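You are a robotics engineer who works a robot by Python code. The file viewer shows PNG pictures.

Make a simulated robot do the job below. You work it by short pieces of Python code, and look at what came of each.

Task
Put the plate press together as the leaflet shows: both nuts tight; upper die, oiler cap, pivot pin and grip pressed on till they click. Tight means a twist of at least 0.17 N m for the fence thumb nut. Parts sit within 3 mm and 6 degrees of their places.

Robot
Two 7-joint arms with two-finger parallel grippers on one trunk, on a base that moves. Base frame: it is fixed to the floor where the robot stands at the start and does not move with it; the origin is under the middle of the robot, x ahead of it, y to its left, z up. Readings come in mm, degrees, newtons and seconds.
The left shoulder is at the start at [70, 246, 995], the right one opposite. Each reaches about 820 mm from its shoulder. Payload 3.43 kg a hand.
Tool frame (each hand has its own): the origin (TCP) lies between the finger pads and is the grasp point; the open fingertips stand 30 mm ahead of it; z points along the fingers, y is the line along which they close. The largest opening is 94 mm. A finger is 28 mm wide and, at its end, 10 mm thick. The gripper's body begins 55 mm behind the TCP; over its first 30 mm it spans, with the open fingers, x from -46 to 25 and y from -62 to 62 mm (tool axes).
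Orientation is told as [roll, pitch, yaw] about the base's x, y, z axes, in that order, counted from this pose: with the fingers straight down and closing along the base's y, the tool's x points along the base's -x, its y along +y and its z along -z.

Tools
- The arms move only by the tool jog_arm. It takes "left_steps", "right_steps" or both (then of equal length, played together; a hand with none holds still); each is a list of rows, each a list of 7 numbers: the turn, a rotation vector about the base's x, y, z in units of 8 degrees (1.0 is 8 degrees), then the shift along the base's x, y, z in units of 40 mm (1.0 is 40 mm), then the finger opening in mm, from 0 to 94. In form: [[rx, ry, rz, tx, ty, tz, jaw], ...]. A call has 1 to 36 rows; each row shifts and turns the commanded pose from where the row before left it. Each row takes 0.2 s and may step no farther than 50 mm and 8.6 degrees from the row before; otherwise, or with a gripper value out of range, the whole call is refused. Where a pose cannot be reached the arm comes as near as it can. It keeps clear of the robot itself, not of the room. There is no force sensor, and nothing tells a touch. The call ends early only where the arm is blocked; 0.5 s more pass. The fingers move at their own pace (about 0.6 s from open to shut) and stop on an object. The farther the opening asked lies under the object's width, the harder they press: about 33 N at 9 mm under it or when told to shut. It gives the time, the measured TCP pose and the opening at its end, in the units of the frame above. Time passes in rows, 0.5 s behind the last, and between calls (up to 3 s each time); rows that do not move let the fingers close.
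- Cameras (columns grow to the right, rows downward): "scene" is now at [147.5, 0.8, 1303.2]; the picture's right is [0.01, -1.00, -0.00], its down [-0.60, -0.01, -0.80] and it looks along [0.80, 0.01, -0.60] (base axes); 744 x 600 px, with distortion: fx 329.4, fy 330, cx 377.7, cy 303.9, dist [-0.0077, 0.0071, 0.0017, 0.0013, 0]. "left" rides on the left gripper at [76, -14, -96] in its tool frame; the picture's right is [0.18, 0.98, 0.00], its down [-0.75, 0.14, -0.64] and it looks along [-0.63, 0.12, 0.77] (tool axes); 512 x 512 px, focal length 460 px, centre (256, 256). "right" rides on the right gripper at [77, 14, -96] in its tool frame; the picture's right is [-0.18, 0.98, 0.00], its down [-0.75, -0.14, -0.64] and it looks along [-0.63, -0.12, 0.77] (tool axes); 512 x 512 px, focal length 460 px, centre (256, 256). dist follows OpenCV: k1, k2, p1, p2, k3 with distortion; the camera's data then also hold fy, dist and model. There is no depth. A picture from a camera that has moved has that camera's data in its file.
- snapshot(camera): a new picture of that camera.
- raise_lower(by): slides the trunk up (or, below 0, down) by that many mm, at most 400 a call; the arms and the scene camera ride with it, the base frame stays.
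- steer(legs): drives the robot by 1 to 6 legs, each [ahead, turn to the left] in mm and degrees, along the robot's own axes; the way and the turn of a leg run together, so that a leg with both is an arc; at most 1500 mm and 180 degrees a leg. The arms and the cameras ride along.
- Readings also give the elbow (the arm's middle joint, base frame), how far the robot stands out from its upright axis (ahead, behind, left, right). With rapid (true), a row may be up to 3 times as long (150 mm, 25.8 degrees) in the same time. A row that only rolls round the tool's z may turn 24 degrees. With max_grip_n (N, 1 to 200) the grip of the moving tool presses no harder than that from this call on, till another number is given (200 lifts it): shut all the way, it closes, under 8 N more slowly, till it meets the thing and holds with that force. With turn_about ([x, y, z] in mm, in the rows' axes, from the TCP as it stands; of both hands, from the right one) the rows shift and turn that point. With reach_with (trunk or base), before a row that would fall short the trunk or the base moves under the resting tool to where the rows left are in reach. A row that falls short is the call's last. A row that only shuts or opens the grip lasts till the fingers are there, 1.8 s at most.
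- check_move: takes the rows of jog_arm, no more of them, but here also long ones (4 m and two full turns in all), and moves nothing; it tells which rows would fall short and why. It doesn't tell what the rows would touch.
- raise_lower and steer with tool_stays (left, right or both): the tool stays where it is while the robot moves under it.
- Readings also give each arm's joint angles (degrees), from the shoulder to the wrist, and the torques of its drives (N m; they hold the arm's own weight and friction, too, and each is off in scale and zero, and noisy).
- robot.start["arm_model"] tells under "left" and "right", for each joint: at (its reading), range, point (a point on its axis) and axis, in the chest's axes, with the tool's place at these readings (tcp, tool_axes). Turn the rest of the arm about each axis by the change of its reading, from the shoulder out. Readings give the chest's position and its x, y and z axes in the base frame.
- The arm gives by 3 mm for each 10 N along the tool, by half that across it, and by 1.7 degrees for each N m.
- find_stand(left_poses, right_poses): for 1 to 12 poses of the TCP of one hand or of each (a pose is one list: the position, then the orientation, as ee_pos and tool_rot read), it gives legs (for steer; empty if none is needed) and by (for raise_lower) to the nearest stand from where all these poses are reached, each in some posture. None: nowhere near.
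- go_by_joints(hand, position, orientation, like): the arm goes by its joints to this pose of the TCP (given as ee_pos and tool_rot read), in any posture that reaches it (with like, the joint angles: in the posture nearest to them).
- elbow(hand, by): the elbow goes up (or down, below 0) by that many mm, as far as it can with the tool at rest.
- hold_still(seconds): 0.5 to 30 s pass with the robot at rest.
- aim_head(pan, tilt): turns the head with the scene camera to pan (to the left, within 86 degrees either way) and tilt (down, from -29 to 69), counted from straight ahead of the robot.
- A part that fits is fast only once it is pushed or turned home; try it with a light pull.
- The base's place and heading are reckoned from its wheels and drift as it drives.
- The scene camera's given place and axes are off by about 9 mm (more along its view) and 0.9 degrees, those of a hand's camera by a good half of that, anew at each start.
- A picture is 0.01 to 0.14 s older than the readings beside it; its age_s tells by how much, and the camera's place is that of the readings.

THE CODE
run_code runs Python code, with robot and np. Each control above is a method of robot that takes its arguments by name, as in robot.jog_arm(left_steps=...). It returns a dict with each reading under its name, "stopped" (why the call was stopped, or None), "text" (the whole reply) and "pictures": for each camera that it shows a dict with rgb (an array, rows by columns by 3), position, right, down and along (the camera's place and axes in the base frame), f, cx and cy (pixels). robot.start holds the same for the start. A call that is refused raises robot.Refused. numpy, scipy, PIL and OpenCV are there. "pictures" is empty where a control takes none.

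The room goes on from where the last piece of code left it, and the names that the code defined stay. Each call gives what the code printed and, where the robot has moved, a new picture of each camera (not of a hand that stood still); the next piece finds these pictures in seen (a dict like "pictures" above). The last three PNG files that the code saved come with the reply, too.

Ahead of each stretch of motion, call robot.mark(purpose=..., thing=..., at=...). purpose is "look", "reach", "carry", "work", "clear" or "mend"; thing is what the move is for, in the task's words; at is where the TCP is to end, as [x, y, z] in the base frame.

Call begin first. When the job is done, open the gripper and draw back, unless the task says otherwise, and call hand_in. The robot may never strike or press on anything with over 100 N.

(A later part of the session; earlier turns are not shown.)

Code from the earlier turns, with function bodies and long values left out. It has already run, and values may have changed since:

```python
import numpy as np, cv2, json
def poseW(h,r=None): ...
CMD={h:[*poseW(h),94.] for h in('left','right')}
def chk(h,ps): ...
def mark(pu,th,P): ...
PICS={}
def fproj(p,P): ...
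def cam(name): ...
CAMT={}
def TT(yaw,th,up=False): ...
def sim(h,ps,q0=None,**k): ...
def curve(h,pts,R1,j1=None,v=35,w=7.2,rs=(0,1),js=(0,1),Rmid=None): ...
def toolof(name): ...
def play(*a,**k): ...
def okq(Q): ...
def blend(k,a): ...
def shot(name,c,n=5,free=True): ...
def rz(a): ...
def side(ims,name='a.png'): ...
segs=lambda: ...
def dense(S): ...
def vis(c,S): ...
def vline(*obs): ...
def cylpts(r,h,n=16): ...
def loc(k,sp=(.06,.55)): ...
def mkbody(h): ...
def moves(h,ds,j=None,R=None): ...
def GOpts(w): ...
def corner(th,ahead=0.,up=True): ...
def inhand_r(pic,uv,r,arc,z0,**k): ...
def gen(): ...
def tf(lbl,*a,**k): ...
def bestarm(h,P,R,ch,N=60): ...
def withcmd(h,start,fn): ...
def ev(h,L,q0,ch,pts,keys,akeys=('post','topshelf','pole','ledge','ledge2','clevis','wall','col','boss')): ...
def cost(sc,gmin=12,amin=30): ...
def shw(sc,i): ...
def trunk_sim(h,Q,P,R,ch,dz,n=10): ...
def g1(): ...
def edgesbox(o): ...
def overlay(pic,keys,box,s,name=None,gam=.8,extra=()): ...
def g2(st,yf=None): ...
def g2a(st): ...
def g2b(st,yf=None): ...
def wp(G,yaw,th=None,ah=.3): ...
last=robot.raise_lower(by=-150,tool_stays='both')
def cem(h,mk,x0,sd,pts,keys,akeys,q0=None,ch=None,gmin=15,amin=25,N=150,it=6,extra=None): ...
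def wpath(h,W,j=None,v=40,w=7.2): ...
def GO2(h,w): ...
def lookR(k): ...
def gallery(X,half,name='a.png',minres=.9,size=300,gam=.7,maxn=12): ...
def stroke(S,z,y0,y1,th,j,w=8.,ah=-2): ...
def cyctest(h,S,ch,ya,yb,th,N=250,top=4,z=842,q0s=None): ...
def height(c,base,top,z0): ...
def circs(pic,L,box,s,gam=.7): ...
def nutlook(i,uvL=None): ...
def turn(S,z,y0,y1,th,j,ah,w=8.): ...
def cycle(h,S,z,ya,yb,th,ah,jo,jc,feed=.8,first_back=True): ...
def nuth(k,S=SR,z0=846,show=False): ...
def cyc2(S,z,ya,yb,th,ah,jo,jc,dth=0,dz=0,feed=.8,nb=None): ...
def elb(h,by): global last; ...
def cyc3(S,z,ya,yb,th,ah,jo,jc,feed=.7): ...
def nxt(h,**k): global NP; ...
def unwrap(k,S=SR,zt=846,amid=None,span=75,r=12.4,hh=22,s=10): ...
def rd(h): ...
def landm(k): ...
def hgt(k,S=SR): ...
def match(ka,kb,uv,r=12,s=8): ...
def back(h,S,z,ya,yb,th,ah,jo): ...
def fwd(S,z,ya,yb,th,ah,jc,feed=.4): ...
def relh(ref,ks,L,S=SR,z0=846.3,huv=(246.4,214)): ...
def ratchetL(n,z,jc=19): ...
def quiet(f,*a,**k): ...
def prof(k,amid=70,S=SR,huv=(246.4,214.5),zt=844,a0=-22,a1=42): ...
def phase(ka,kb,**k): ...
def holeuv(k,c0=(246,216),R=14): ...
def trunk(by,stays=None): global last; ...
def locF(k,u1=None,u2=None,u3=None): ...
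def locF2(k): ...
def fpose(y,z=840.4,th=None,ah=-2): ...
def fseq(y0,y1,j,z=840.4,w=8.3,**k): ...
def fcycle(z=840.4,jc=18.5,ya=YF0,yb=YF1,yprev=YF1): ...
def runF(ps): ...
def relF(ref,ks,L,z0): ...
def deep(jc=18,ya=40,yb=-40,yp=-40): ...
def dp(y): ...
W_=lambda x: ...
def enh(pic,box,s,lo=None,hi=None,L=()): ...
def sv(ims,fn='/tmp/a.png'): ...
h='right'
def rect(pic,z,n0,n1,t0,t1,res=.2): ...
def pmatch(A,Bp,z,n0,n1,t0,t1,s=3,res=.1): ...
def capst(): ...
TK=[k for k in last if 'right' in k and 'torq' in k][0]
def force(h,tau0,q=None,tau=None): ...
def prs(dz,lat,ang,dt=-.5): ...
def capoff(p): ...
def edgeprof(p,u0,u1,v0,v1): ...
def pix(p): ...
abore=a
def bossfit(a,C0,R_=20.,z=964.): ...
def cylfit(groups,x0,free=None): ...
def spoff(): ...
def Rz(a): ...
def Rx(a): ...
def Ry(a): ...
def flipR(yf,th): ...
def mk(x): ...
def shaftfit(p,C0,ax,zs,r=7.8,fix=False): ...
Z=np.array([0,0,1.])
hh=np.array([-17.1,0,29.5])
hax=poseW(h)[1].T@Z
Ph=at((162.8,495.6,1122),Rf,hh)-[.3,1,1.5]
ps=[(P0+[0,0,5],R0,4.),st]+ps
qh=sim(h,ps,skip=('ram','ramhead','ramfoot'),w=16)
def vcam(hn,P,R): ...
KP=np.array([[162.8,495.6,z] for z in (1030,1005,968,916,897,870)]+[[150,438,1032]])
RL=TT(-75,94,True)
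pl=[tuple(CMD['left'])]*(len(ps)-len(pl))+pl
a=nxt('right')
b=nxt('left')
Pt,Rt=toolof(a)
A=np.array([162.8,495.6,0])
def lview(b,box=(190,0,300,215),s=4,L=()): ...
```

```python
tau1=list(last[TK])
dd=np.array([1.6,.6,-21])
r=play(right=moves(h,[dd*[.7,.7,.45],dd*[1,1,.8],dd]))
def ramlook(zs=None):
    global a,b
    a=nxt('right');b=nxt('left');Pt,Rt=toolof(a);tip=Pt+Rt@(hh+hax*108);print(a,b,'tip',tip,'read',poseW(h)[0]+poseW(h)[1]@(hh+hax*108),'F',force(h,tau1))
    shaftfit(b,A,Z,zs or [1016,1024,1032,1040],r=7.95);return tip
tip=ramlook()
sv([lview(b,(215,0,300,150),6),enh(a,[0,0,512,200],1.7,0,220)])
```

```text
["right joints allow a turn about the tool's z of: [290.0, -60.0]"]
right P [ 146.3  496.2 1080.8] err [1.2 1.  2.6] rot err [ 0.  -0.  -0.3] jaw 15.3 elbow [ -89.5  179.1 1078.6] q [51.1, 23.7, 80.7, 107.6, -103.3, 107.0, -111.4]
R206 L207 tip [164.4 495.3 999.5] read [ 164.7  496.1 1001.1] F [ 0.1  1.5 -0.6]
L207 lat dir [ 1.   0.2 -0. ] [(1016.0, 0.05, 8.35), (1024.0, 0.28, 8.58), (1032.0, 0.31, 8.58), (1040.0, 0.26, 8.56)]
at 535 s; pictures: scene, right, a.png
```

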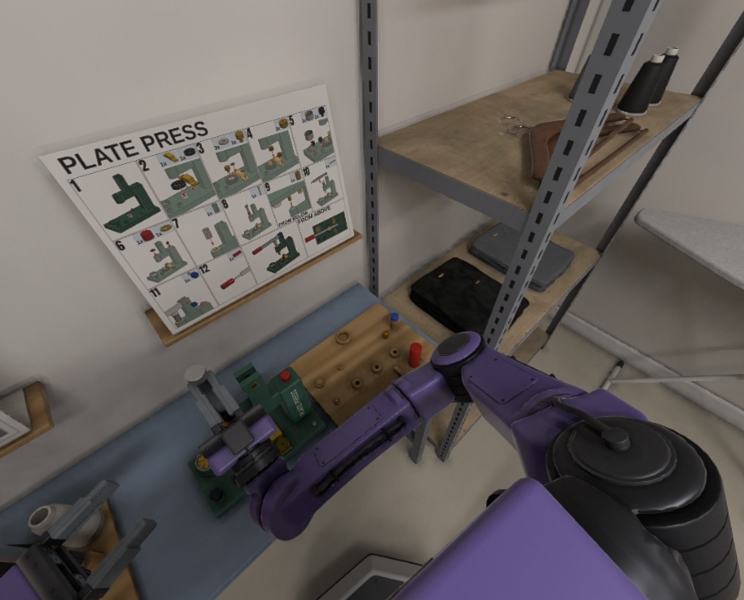

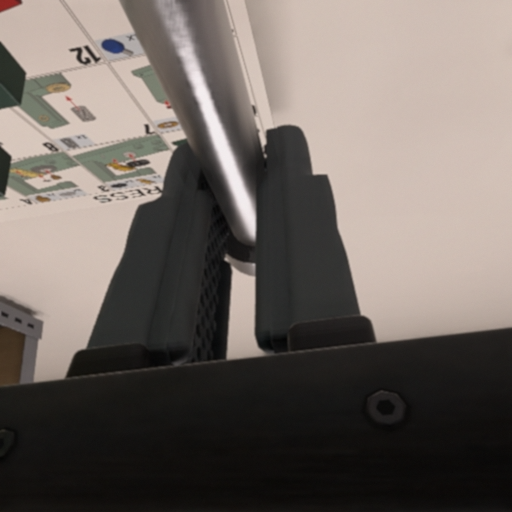

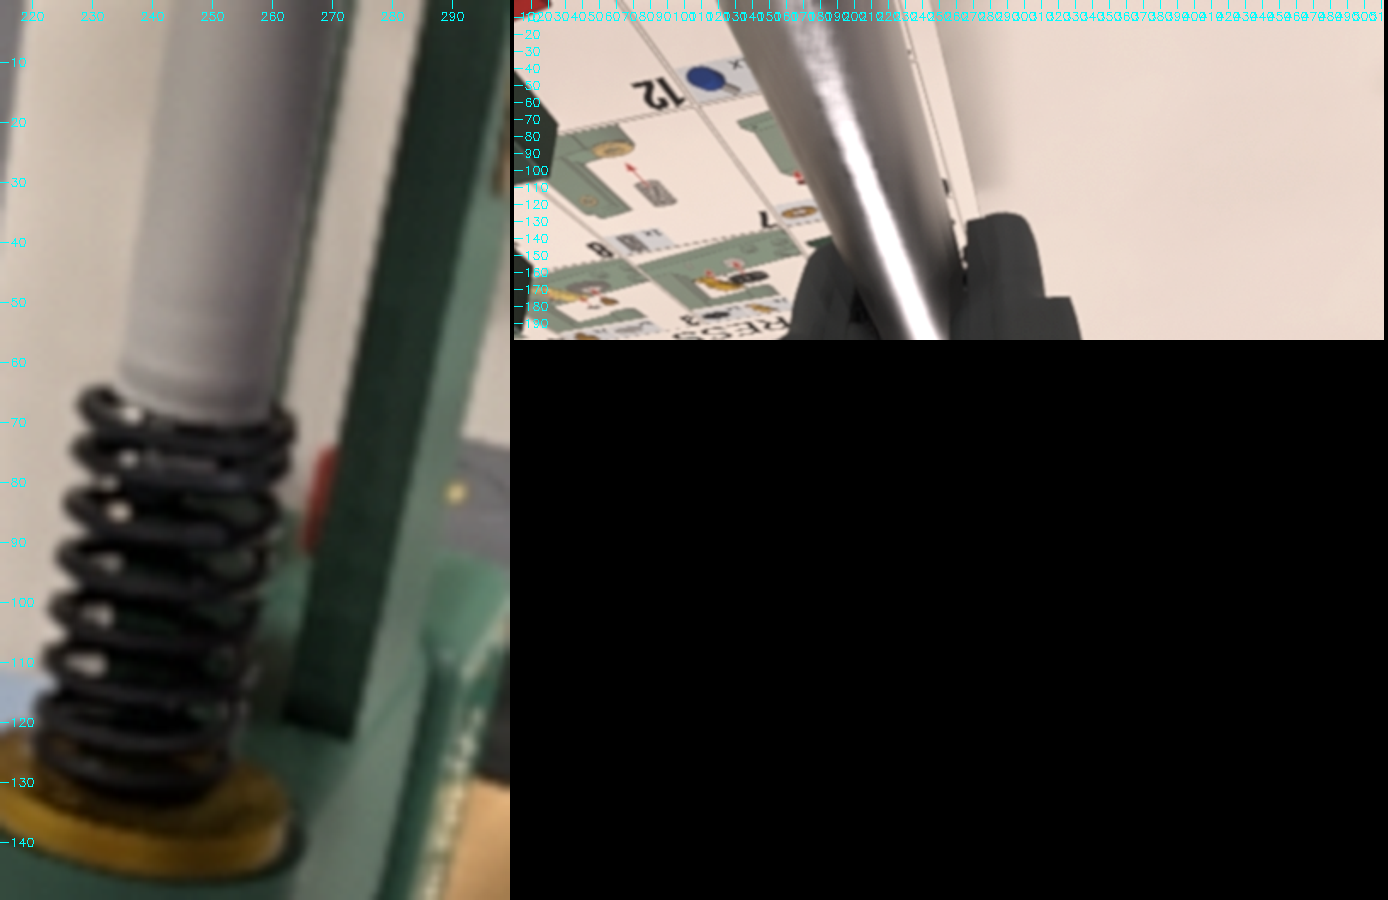

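```python
r=play(right=moves(h,[(-.2,0,-2.5),(-.3,0,-5),(-.4,0,-8)]))
tip=ramlook()
sv([lview(b,(215,0,300,150),6),enh(a,[0,0,512,250],1.7,0,220)])
```

```text
["right joints allow a turn about the tool's z of: [290.0, -60.0]"]
right P [ 146.1  495.3 1072.6] err [1.5 0.1 2.4] rot err [-0.  -0.1 -0.3] jaw 15.3 elbow [ -87.9  178.  1076.2] q [50.7, 23.3, 80.1, 106.3, -104.0, 107.3, -110.6]
R208 L209 tip [164.  495.1 991.9] read [164.7 495.1 992.9] F [ 0.4  1.3 -1. ]
L209 lat dir [ 1.   0.2 -0. ] [(1016.0, 0.43, 8.61), (1024.0, 0.5, 8.62), (1032.0, 0.52, 8.64), (1040.0, 0.61, 8.64)]
at 536 s; pictures: scene, right, a.png
```

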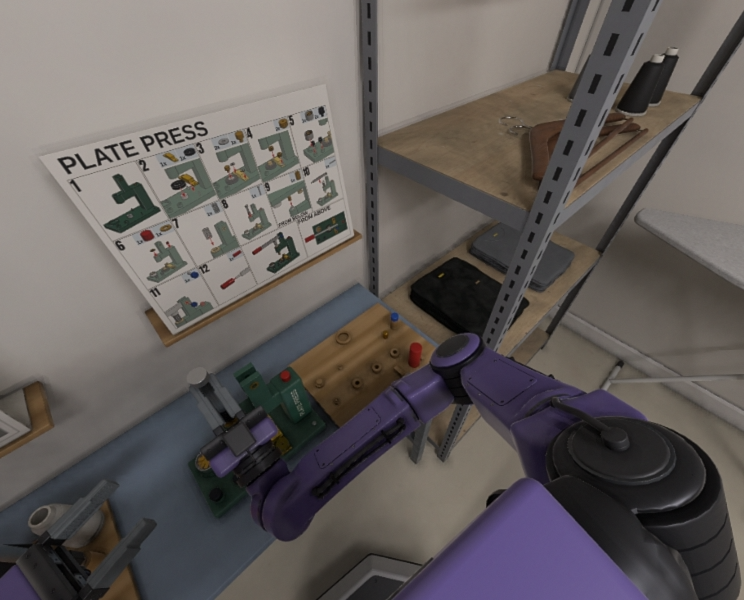

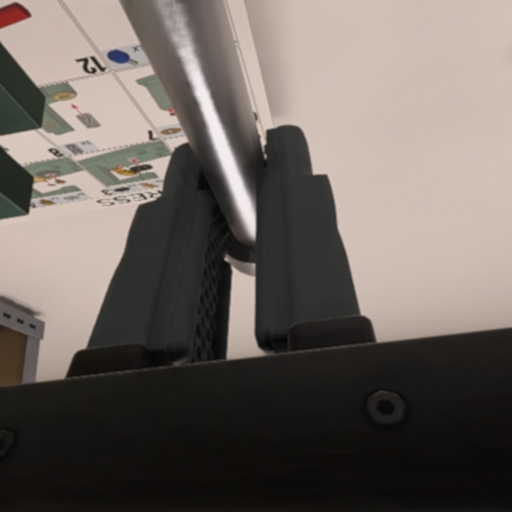

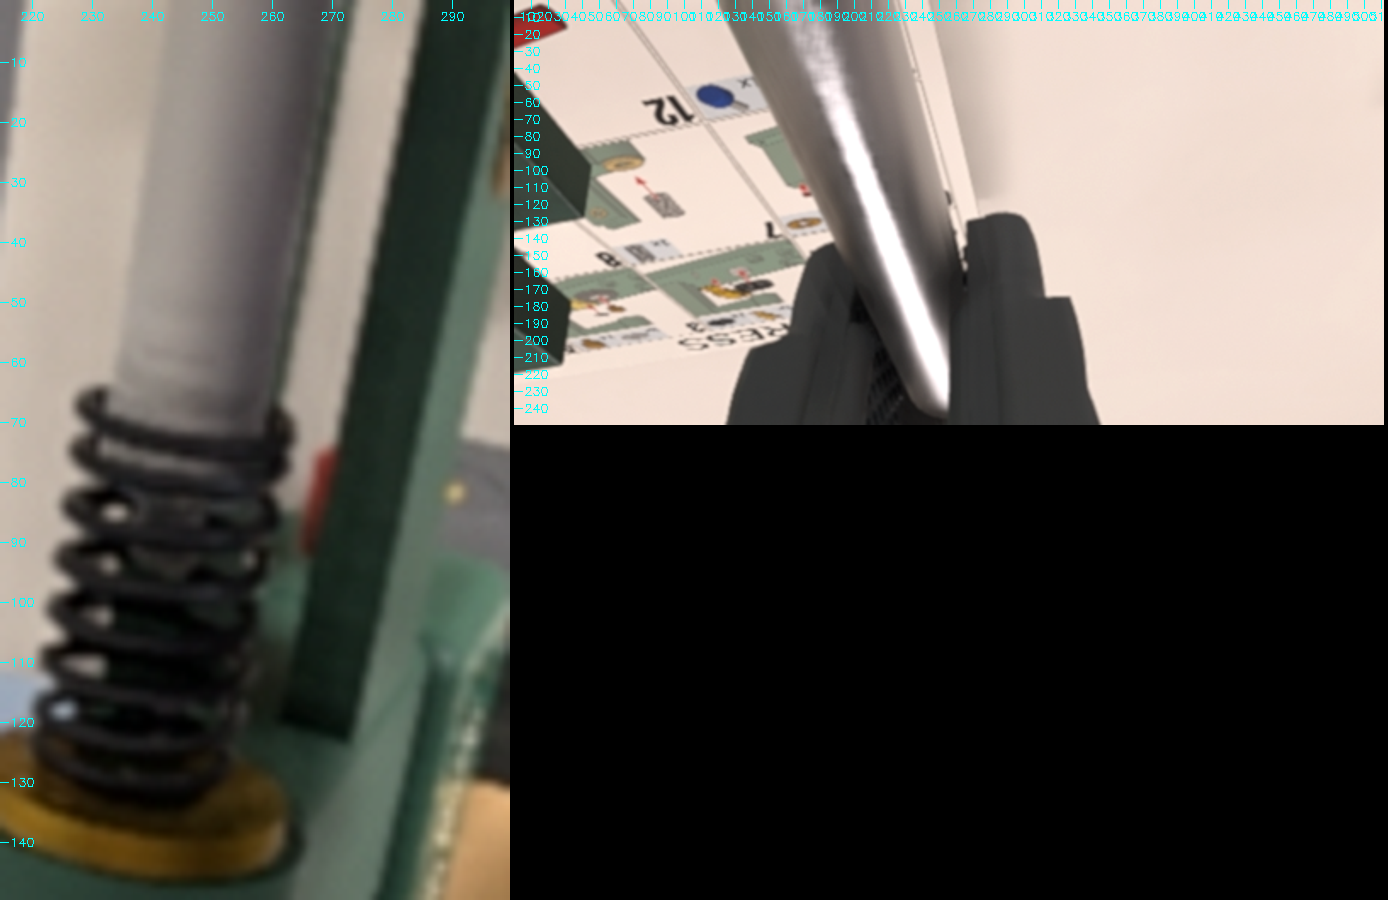

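```python
r=play(right=moves(h,[(-.5,.2,-10),(-.9,.4,-20),(-1,.4,-26),(-1,.4,-28.5)]))
tip=ramlook()
def samecam(p,ref):
    PICS[p]=(PICS[p][0],{**PICS[ref][1],'rgb':PICS[p][1]['rgb']})
for p in ('L207','L209',b): samecam(p,'L205');shaftfit(p,A,Z,[1016,1024,1032,1040],r=7.95)
Pt,Rt=toolof(a);Ax=Pt+Rt@hh
sv([lview(b,(215,0,300,150),6),enh(a,[0,0,330,280],3,0,220,L=[(np.r_[Ax[:2],1005.5],11.4),(np.r_[Ax[:2],1005.5],7.95)])])
```

```text
["right joints allow a turn about the tool's z of: [290.0, -70.0]"]
right P [ 145.2  497.4 1042.8] err [1.5 1.8 1.1] rot err [-0.  -0.2 -0.2] jaw 15.3 elbow [ -92.1  185.7 1066.2] q [48.9, 21.8, 78.3, 101.7, -106.7, 108.8, -107.9]
R210 L211 tip [163.3 496.1 962.8] read [163.9 497.3 963.2] F [ 0.9  2.4 -2.1]
L211 lat dir [ 1.   0.2 -0. ] [(1016.0, -0.11, 7.98), (1024.0, -0.01, 8.02), (1032.0, -0.67, 8.65), (1040.0, 0.35, 10.75)]
L207 lat dir [ 1.   0.2 -0. ] [(1016.0, -0.11, 8.31), (1024.0, 0.16, 8.64), (1032.0, 0.19, 8.61), (1040.0, 0.08, 8.62)]
L209 lat dir [ 1.   0.2 -0. ] [(1016.0, 0.19, 8.52), (1024.0, 0.28, 8.64), (1032.0, 0.34, 8.7), (1040.0, 0.38, 8.65)]
L211 lat dir [ 1.   0.2 -0. ] [(1016.0, -0.37, 7.96), (1024.0, -0.41, 8.07), (1032.0, 1.15, 6.51), (1040.0, 0.13, 10.65)]
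at 537 s; pictures: scene, right, a.png
```

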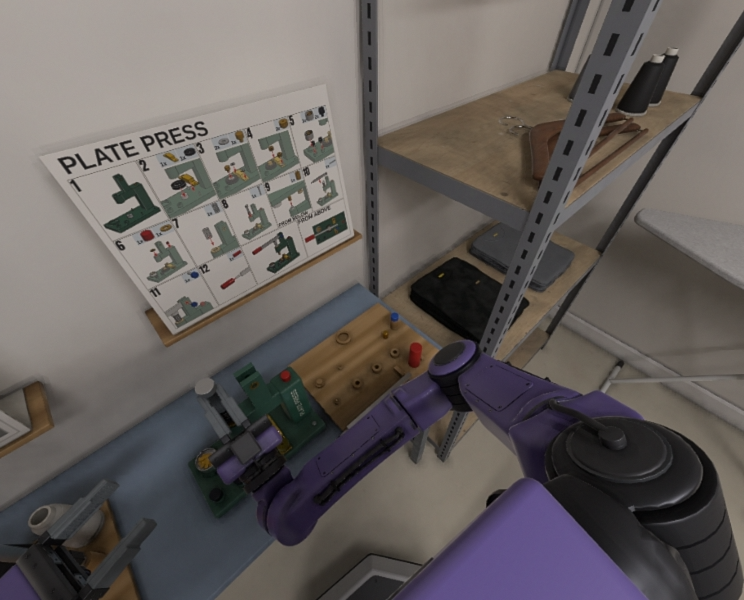

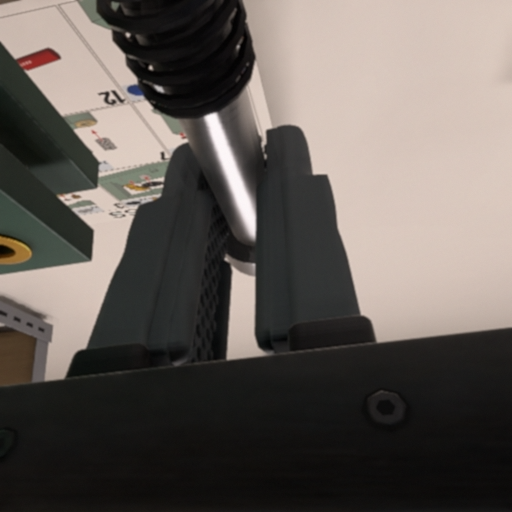

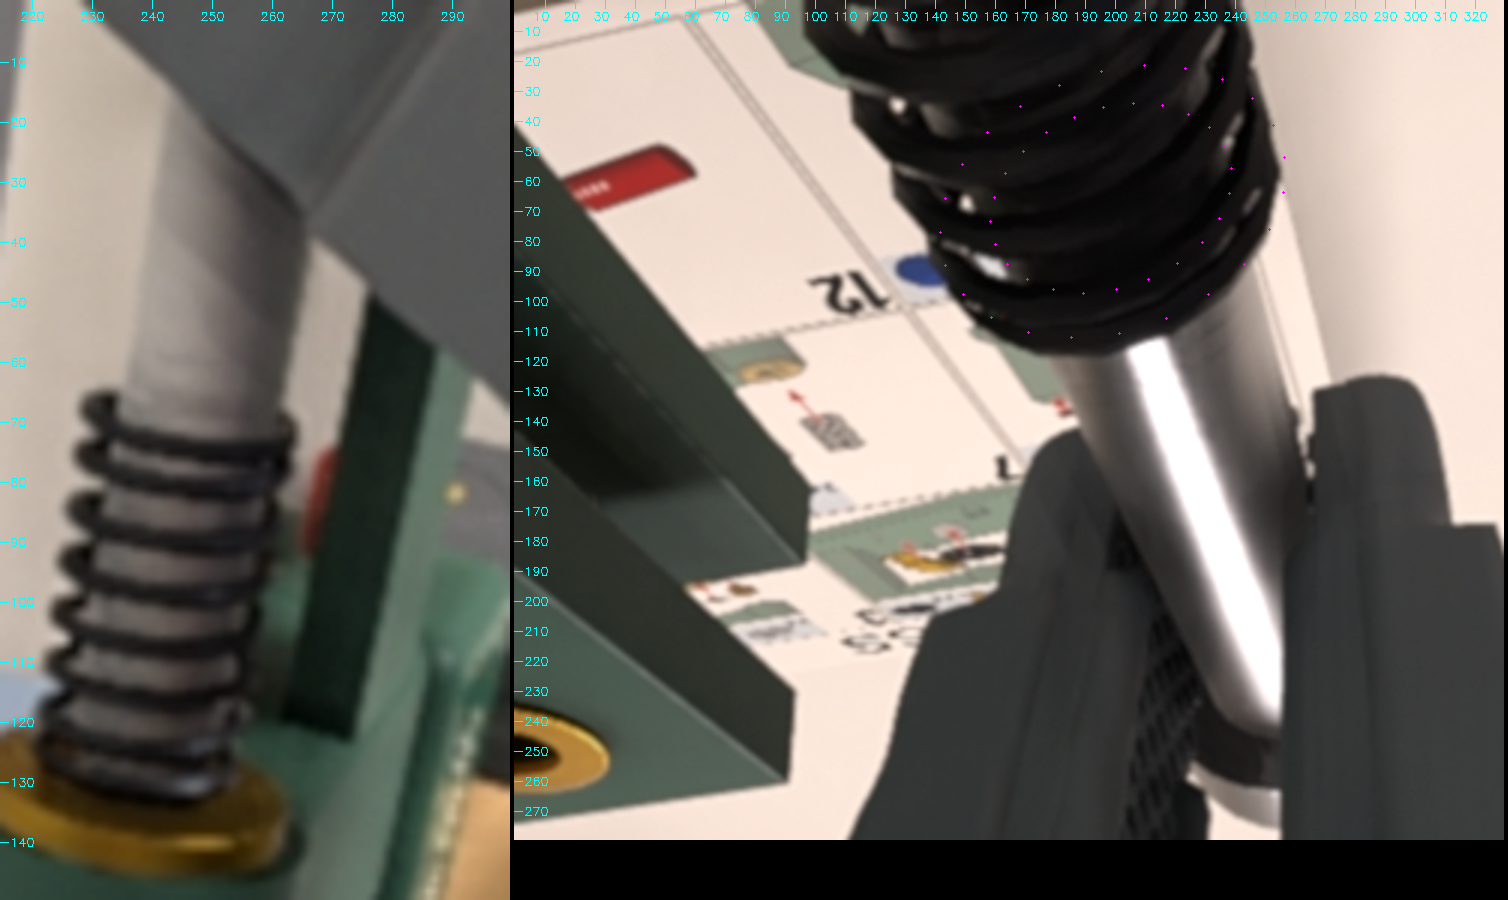

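```python
c=cam(a)
def hitN(c,u,v,n):
    d=c['along']+c['right']*(u-c['cx'])/c['f']+c['down']*(v-c['cy'])/c['f'];return c['position']+d*(n-c['position'][0])/d[0]
sh_=Pt+Rt@(hh+hax*100);print('shoulder',sh_,'cam',c['position'])
for (u,v),n in (((91,260),146.4),((45,225),146.4),((2,191.5),146.4),((93,230),154.5),((98,162),179),((50,102),179),((2,42),179),((97,187),171)):
    print((u,v),hitN(c,u,v,n))
c0=cam(abore)
for (u,v),n in (((395,149),146.6),((440,86),146.6),((484,28),146.6),((374,57),178.7),((379,25),178.7)): print('R188',hitN(c0,u,v,n))
```

```text
shoulder [163.3 496.1 970.8] cam [ 93.1 513.3 942.3]
(91, 260) [ 146.4  453.9 1046.7]
(45, 225) [ 146.4  453.6 1026. ]
(2, 191.5) [ 146.4  453.6 1011.3]
(93, 230) [ 154.5  454.7 1045. ]
(98, 162) [ 179.   453.2 1047.4]
(50, 102) [ 179.   453.6 1021.7]
(2, 42) [ 179.   453.9 1003.5]
(97, 187) [ 171.   452.8 1048.6]
R188 [146.6 452.8 963.1]
R188 [ 146.6  453.5 1022.6]
R188 [ 146.6  453.3 1047.5]
R188 [178.7 453.1 963.1]
R188 [178.7 454.5 985.9]
at 537 s; pictures: none, as the robot has not moved
```

```python
r=play(right=moves(h,[(-.5,-.7,-1),(-.5,-.7,-3),(-.5,-.7,-5),(-.5,-.7,-7),(-.5,-.7,-9.5)]))
tip=ramlook([1016,1022]);samecam(b,'L205');shaftfit(b,A,Z,[1012,1016],r=7.95)
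c=cam(a);Pt,Rt=toolof(a);Ax=Pt+Rt@hh
sv([lview(b,(205,0,290,150),6),enh(a,[0,0,330,300],3,0,220,L=[(np.r_[Ax[:2],1005.5],11.4),(np.r_[Ax[:2],1005.5],7.95)])])
```

```text
["right joints allow a turn about the tool's z of: [290.0, -70.0]"]
right P [ 144.1  496.6 1033.2] err [0.9 1.7 1. ] rot err [-0.1 -0.2 -0.4] jaw 15.3 elbow [ -92.8  186.5 1063.4] q [48.4, 21.5, 77.7, 100.1, -107.5, 109.3, -106.9]
R212 L213 tip [162.3 495.  953.1] read [162.8 496.3 953.6] F [ 0.4  2.7 -1.9]
L213 lat dir [ 1.   0.2 -0. ] [(1016.0, -0.35, 7.71), (1022.0, -1.15, 8.77)]
L213 lat dir [ 1.   0.2 -0. ] [(1012.0, -0.58, 7.9), (1016.0, -0.46, 7.87)]
at 539 s; pictures: scene, right, a.png
```

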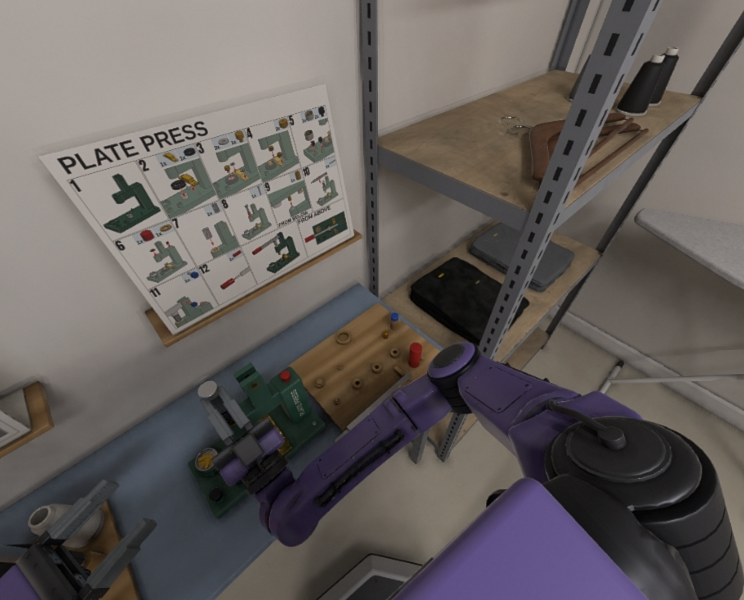

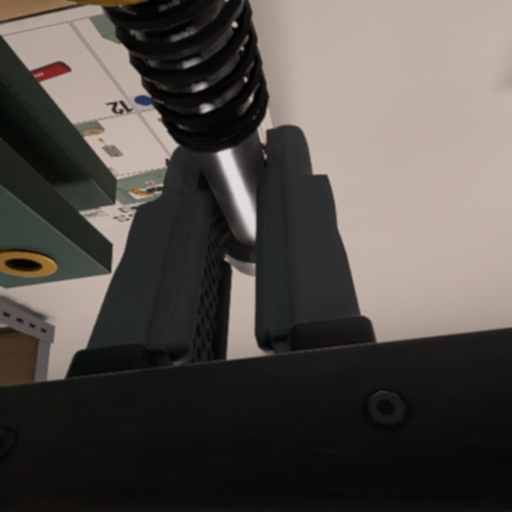

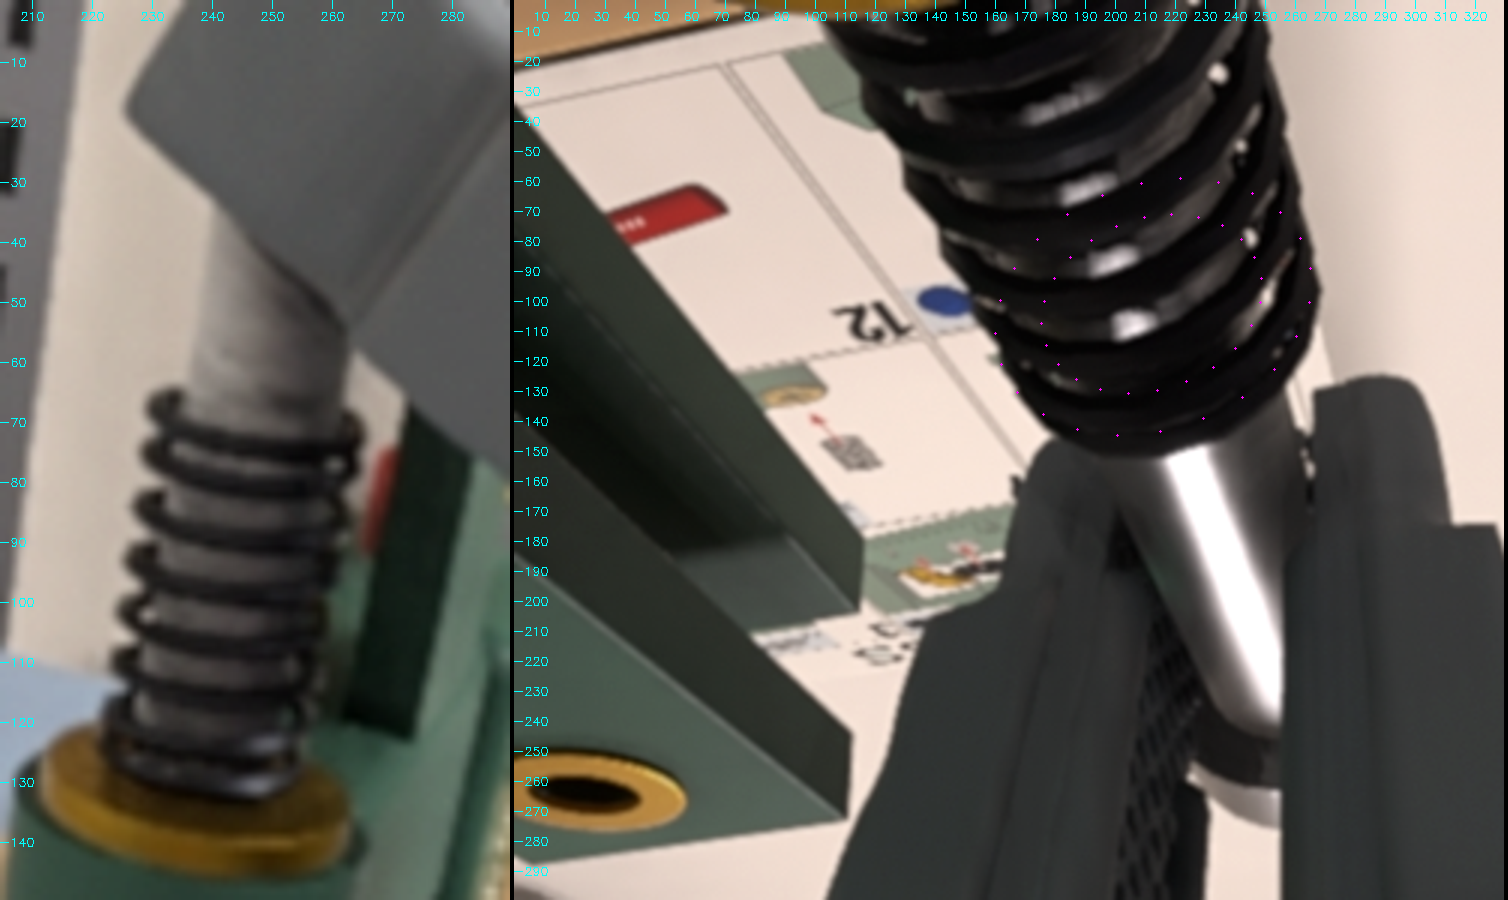

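```python
r=play(right=moves(h,[(0,0,-6),(0,0,-11)]))
print(force(h,tau1))
if poseW(h)[0][2]-CMD[h][0][2]<3.5:
    r=play(right=moves(h,[(0,0,0)]*2,25.3))
    tip=ramlook([1012]);c=cam(a);Pt,Rt=toolof(a);Ax=Pt+Rt@hh
    sv([lview(b,(205,0,290,150),6),enh(a,[130,80,330,300],4,0,120)])
```

```text
["right joints allow a turn about the tool's z of: [290.0, -70.0]"]
right P [ 144.   495.8 1023.3] err [0.8 0.9 2.1] rot err [-0.1 -0.2 -0.4] jaw 15.3 elbow [ -97.8  192.3 1066. ] q [47.8, 20.8, 77.1, 98.1, -108.4, 109.8, -105.9]
[-0.3  4.6 -3.4]
["right joints allow a turn about the tool's z of: [290.0, -70.0]"]
right P [ 144.1  497.  1022.7] err [0.9 2.1 1.5] rot err [-0.2 -0.1  0.3] jaw 25.4 elbow [ -96.9  191.2 1062.3] q [48.0, 20.9, 76.8, 98.3, -108.1, 109.5, -105.4]
R214 L215 tip [162.6 495.5 942.7] read [162.7 496.7 943. ] F [-0.1  1.  -2.2]
L215 lat dir [ 1.   0.2 -0. ] [(1012.0, -2.66, 8.49)]
at 540 s; pictures: scene, right, a.png
```

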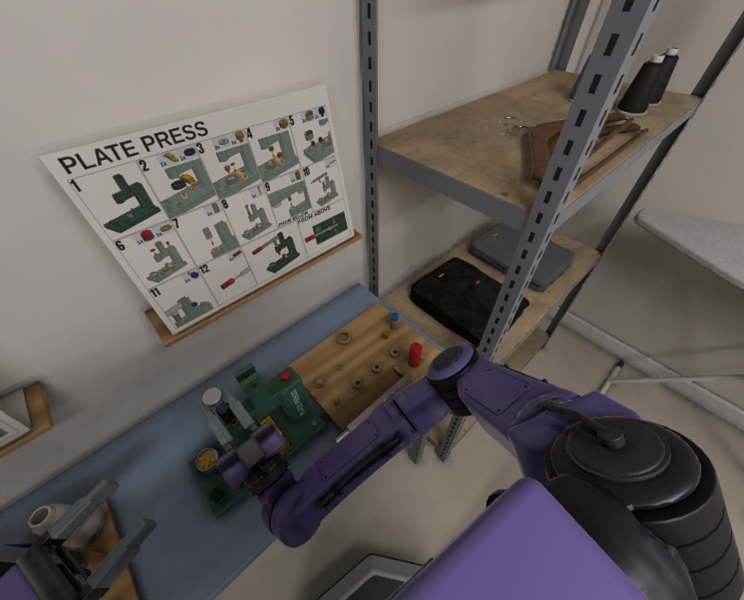

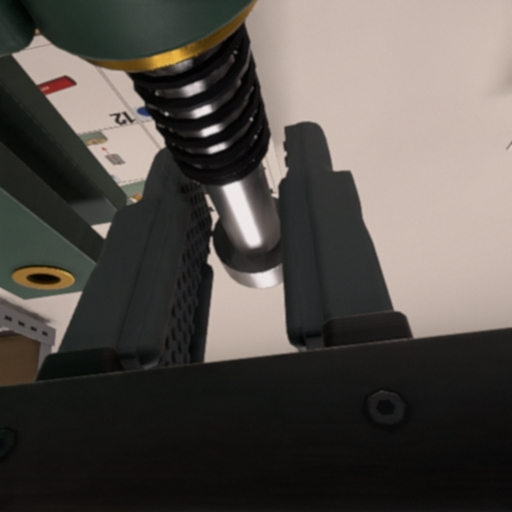

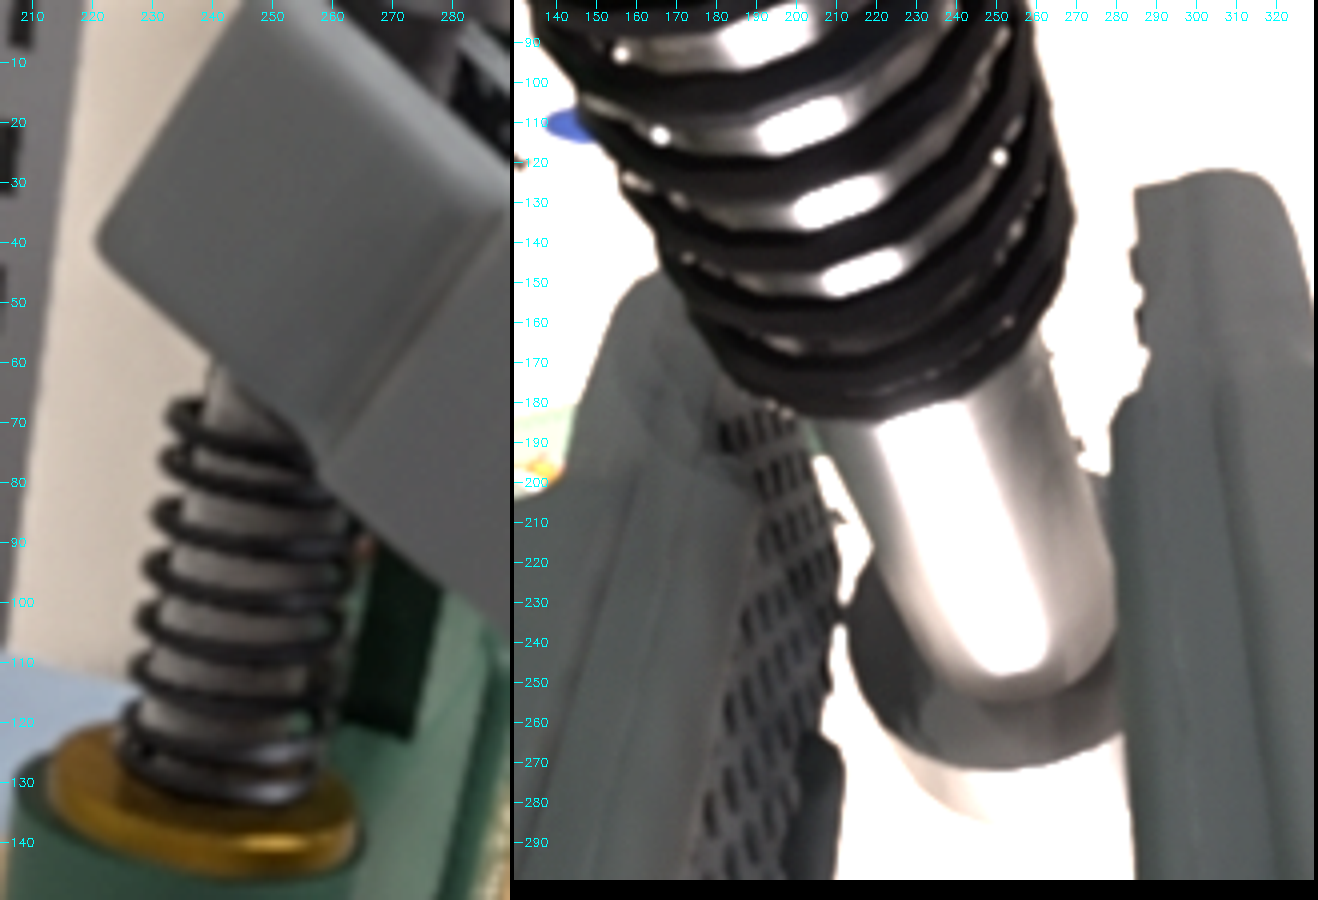

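```python
c=cam(a);Pt,Rt=toolof(a)
Ax=np.array([161.0,495.5,0]);shaftfit(a,Ax,Z,[990,994,998,1002,1005],r=11.6)
print('tool plane t at the axis',(Pt+Rt@hh))
Chd,rr=tf('head',c,np.array([159.5,496,1048.]),14.2,arc=(120,260),fixr=True)
print(Rt.T@(Chd-Pt))
sv([enh(a,[130,80,330,300],4,0,200,L=[(Chd,14.2),(np.r_[Ax[:2],1007],11.6)])])
```

```text
R214 lat dir [ 0.2  1.  -0. ] [(990.0, -0.46, 11.36), (994.0, -0.4, 11.42), (998.0, -0.33, 11.29), (1002.0, -0.51, 11.47), (1005.0, -0.39, 11.41)]
tool plane t at the axis [ 162.9  496.1 1050.7]
head [ 158.7  495.8 1048. ] 14.2 0.15 [255.1 230. ]
[-16.5  -0.3  24.5]
at 540 s; pictures: a.png
```

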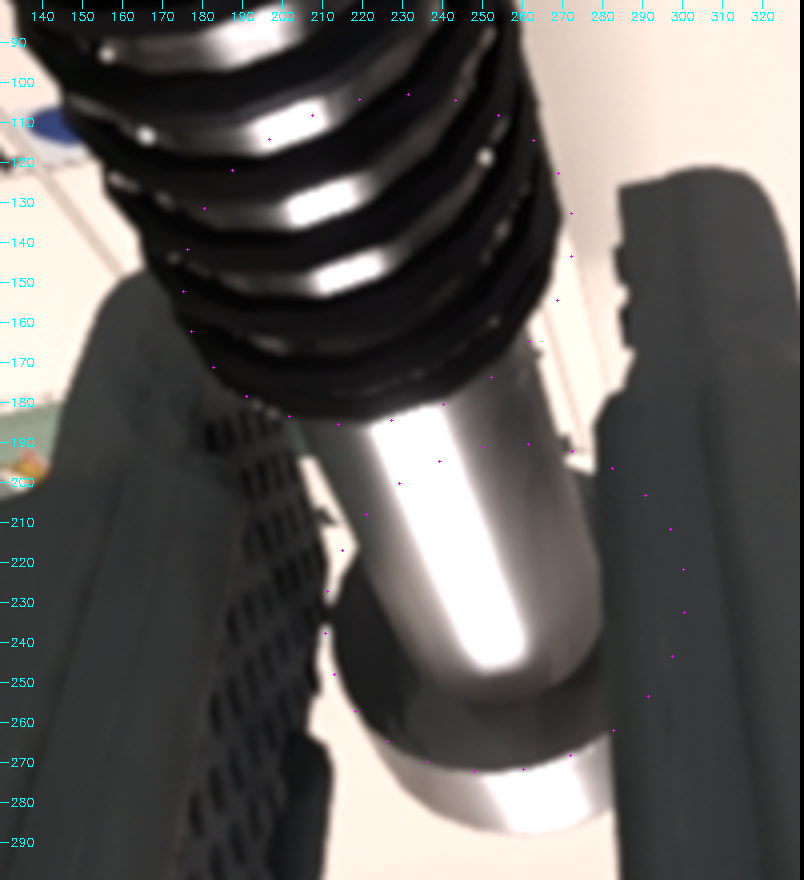

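```python
r=play(right=moves(h,[(0,-.8,-1.5),(0,-.8,-4.5),(0,-.8,-8),(0,-.8,-12)]))
tip=ramlook([1012]);c=cam(a);Pt,Rt=toolof(a)
sv([lview(b,(205,0,290,150),6),enh(a,[130,80,330,300],4,0,200)])
```

```text
["right joints allow a turn about the tool's z of: [290.0, -70.0]"]
right P [ 144.6  495.5 1012. ] err [1.4 1.4 2.8] rot err [-0.2 -0.1  0.2] jaw 25.3 elbow [ -98.1  191.6 1059.5] q [47.4, 20.4, 76.0, 96.1, -109.0, 110.2, -104.0]
R216 L217 tip [162.3 494.1 930.5] read [163.2 495.3 932.3] F [ 0.4  2.2 -2.5]
L217 lat dir [ 1.   0.2 -0. ] [(1012.0, 0.47, 10.84)]
at 542 s; pictures: scene, right, a.png
```

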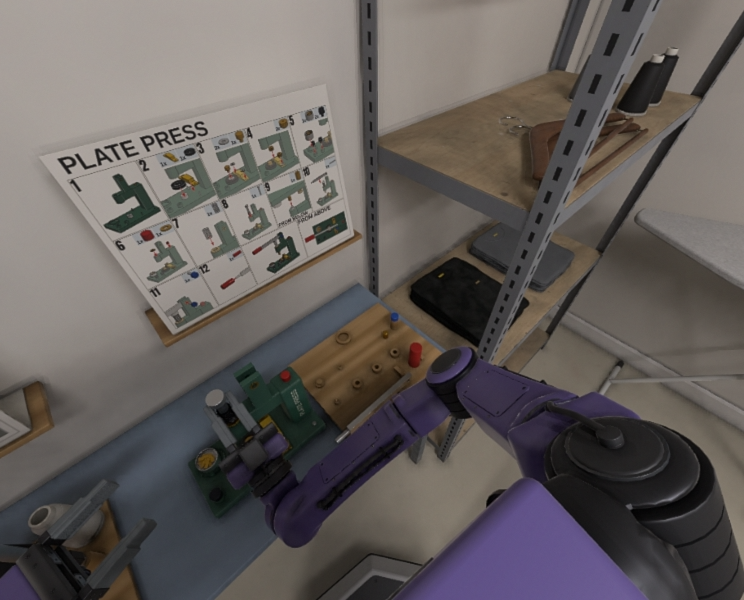

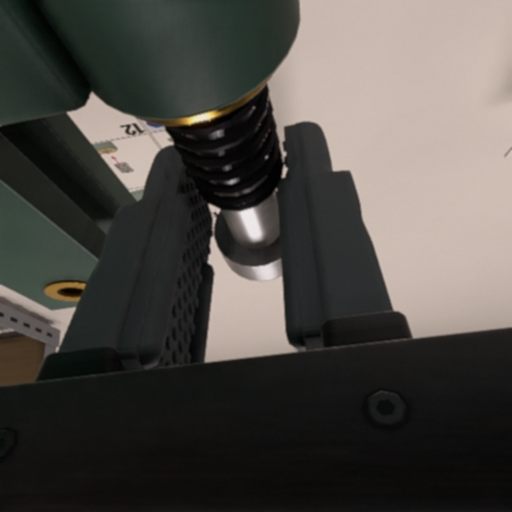

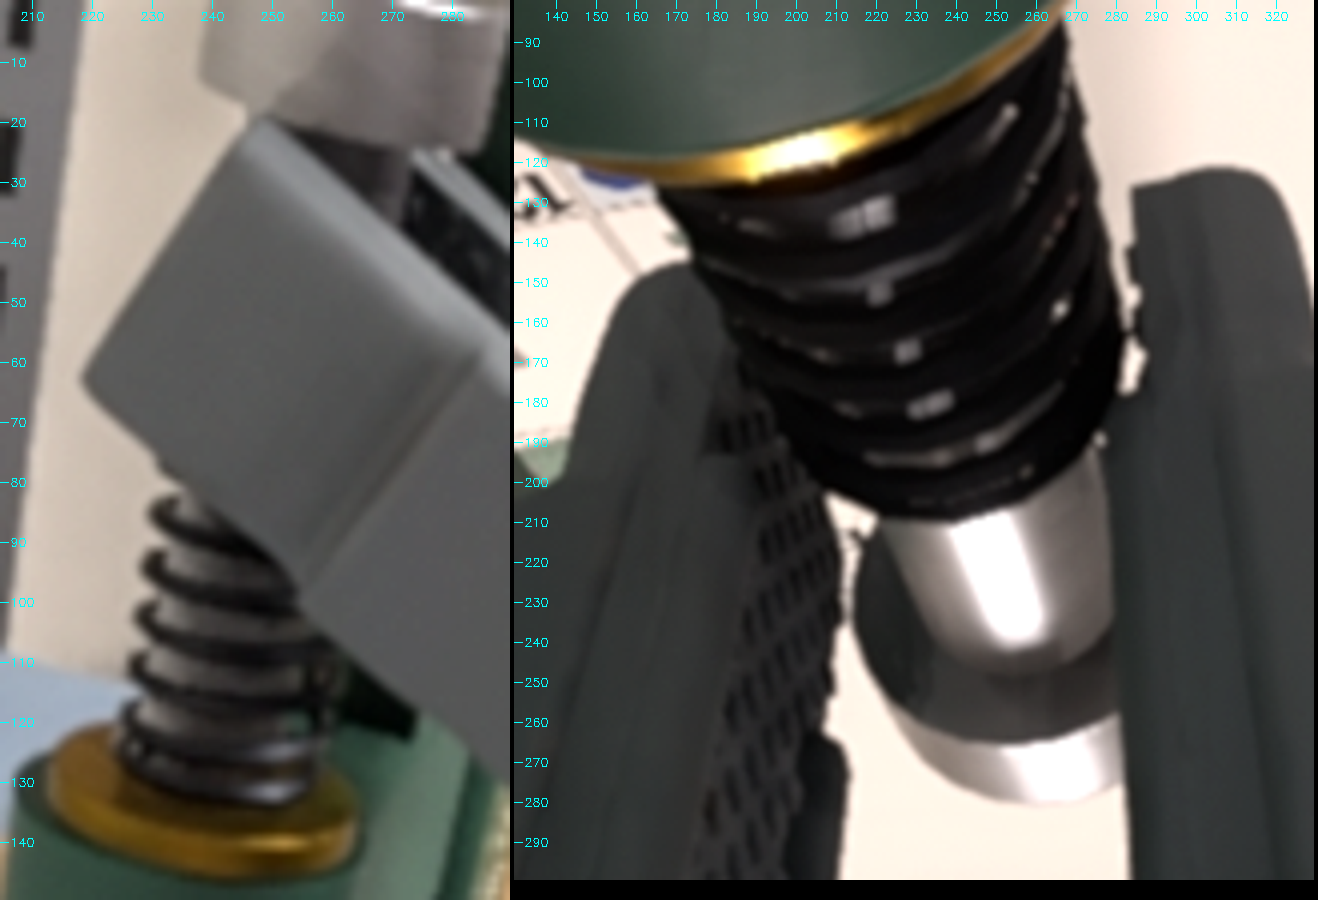

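```python
r=play(right=moves(h,[(0,0,-7),(0,0,-15),(0,0,-22),(0,0,-26),(0,0,-28.5)]))
tip=ramlook([1012]);c=cam(a);Pt,Rt=toolof(a)
sv([lview(b,(195,20,300,230),4.3),enh(a,[130,80,330,300],4,0,200)])
```

```text
["right joints allow a turn about the tool's z of: [290.0, -110.0]"]
right P [142.8 495.3 983.8] err [-0.4  1.2  3.1] rot err [-0.2 -0.2  0.3] jaw 25.3 elbow [-100.1  204.2 1051.8] q [45.8, 18.4, 74.5, 90.7, -110.9, 111.6, -101.2]
R218 L219 tip [161.9 494.3 902.9] read [161.5 495.  904.2] F [ 0.2  3.  -4.3]
L219 lat dir [ 1.   0.2 -0. ] [(1012.0, 2.95, 8.34)]
at 543 s; pictures: scene, right, a.png
```

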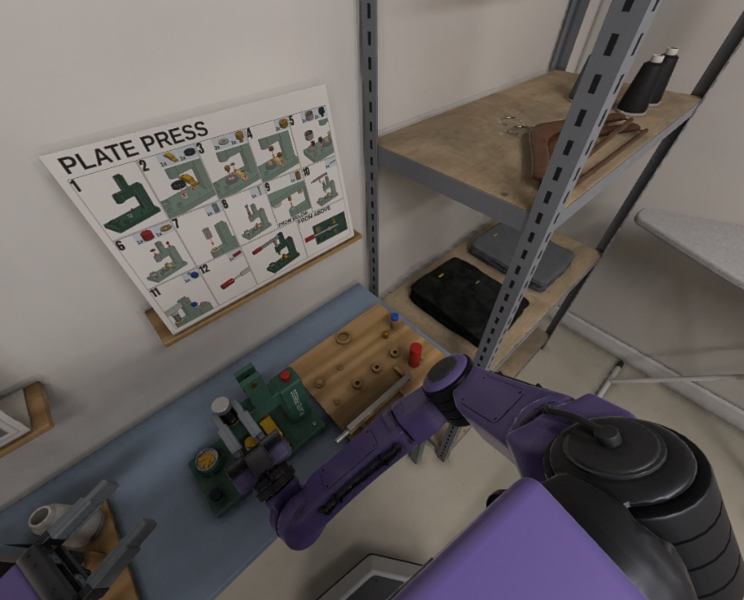

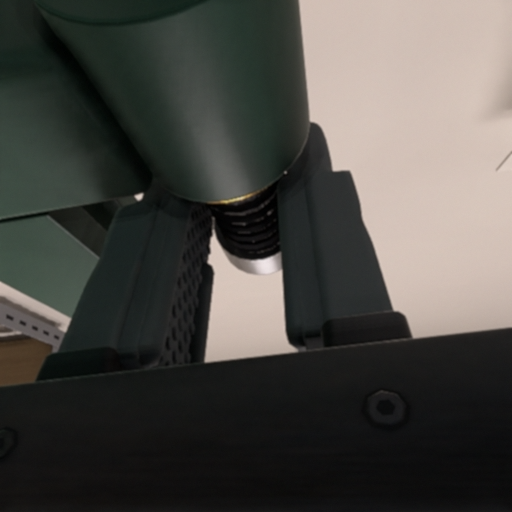

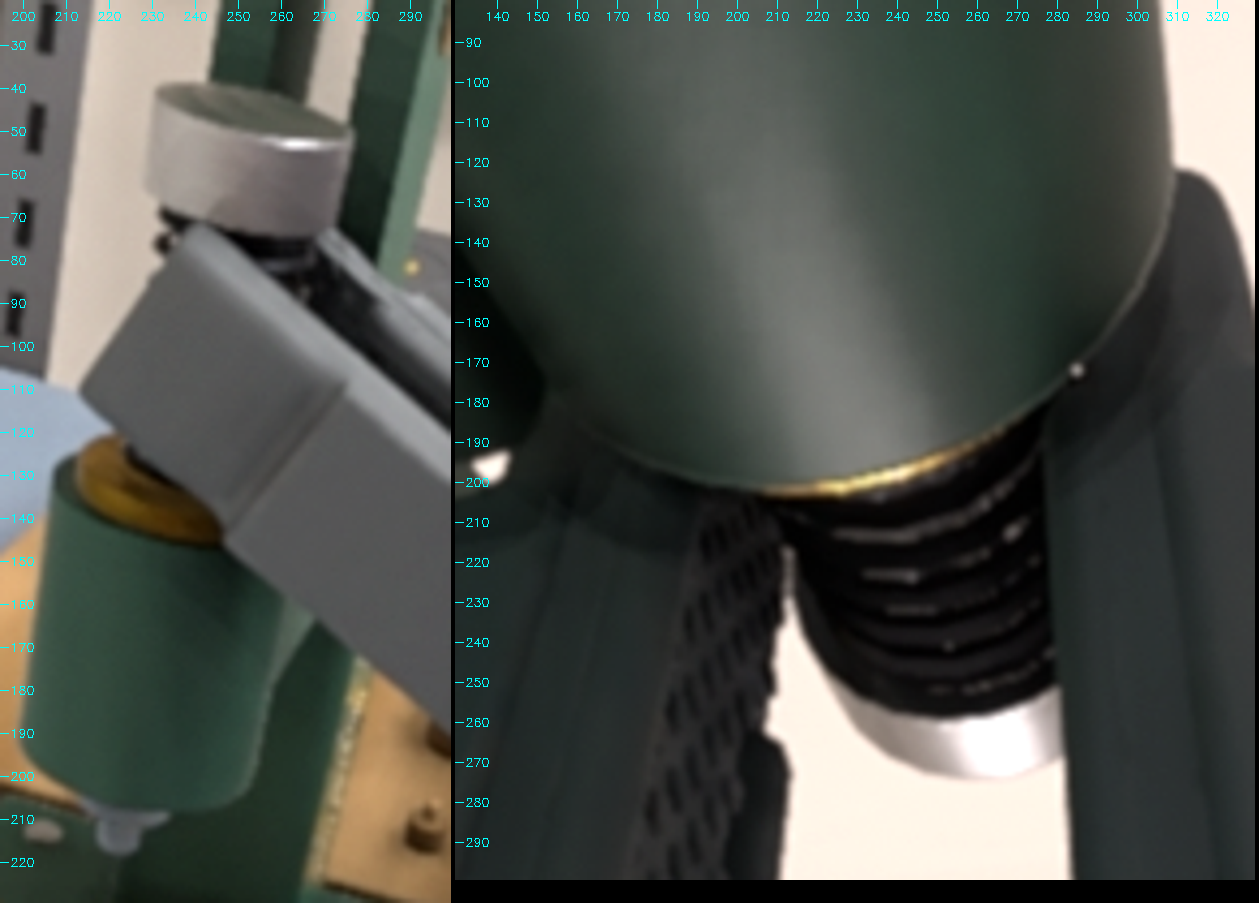

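```python
gallery(np.array([182.5,88,822.]),20,'/tmp/a.png',maxn=8,size=375)
gallery(np.array([189,45,840.]),40,'/tmp/b.png',maxn=8,size=375,minres=.7)
```

```text
at 543 s; pictures: a.png, b.png
```

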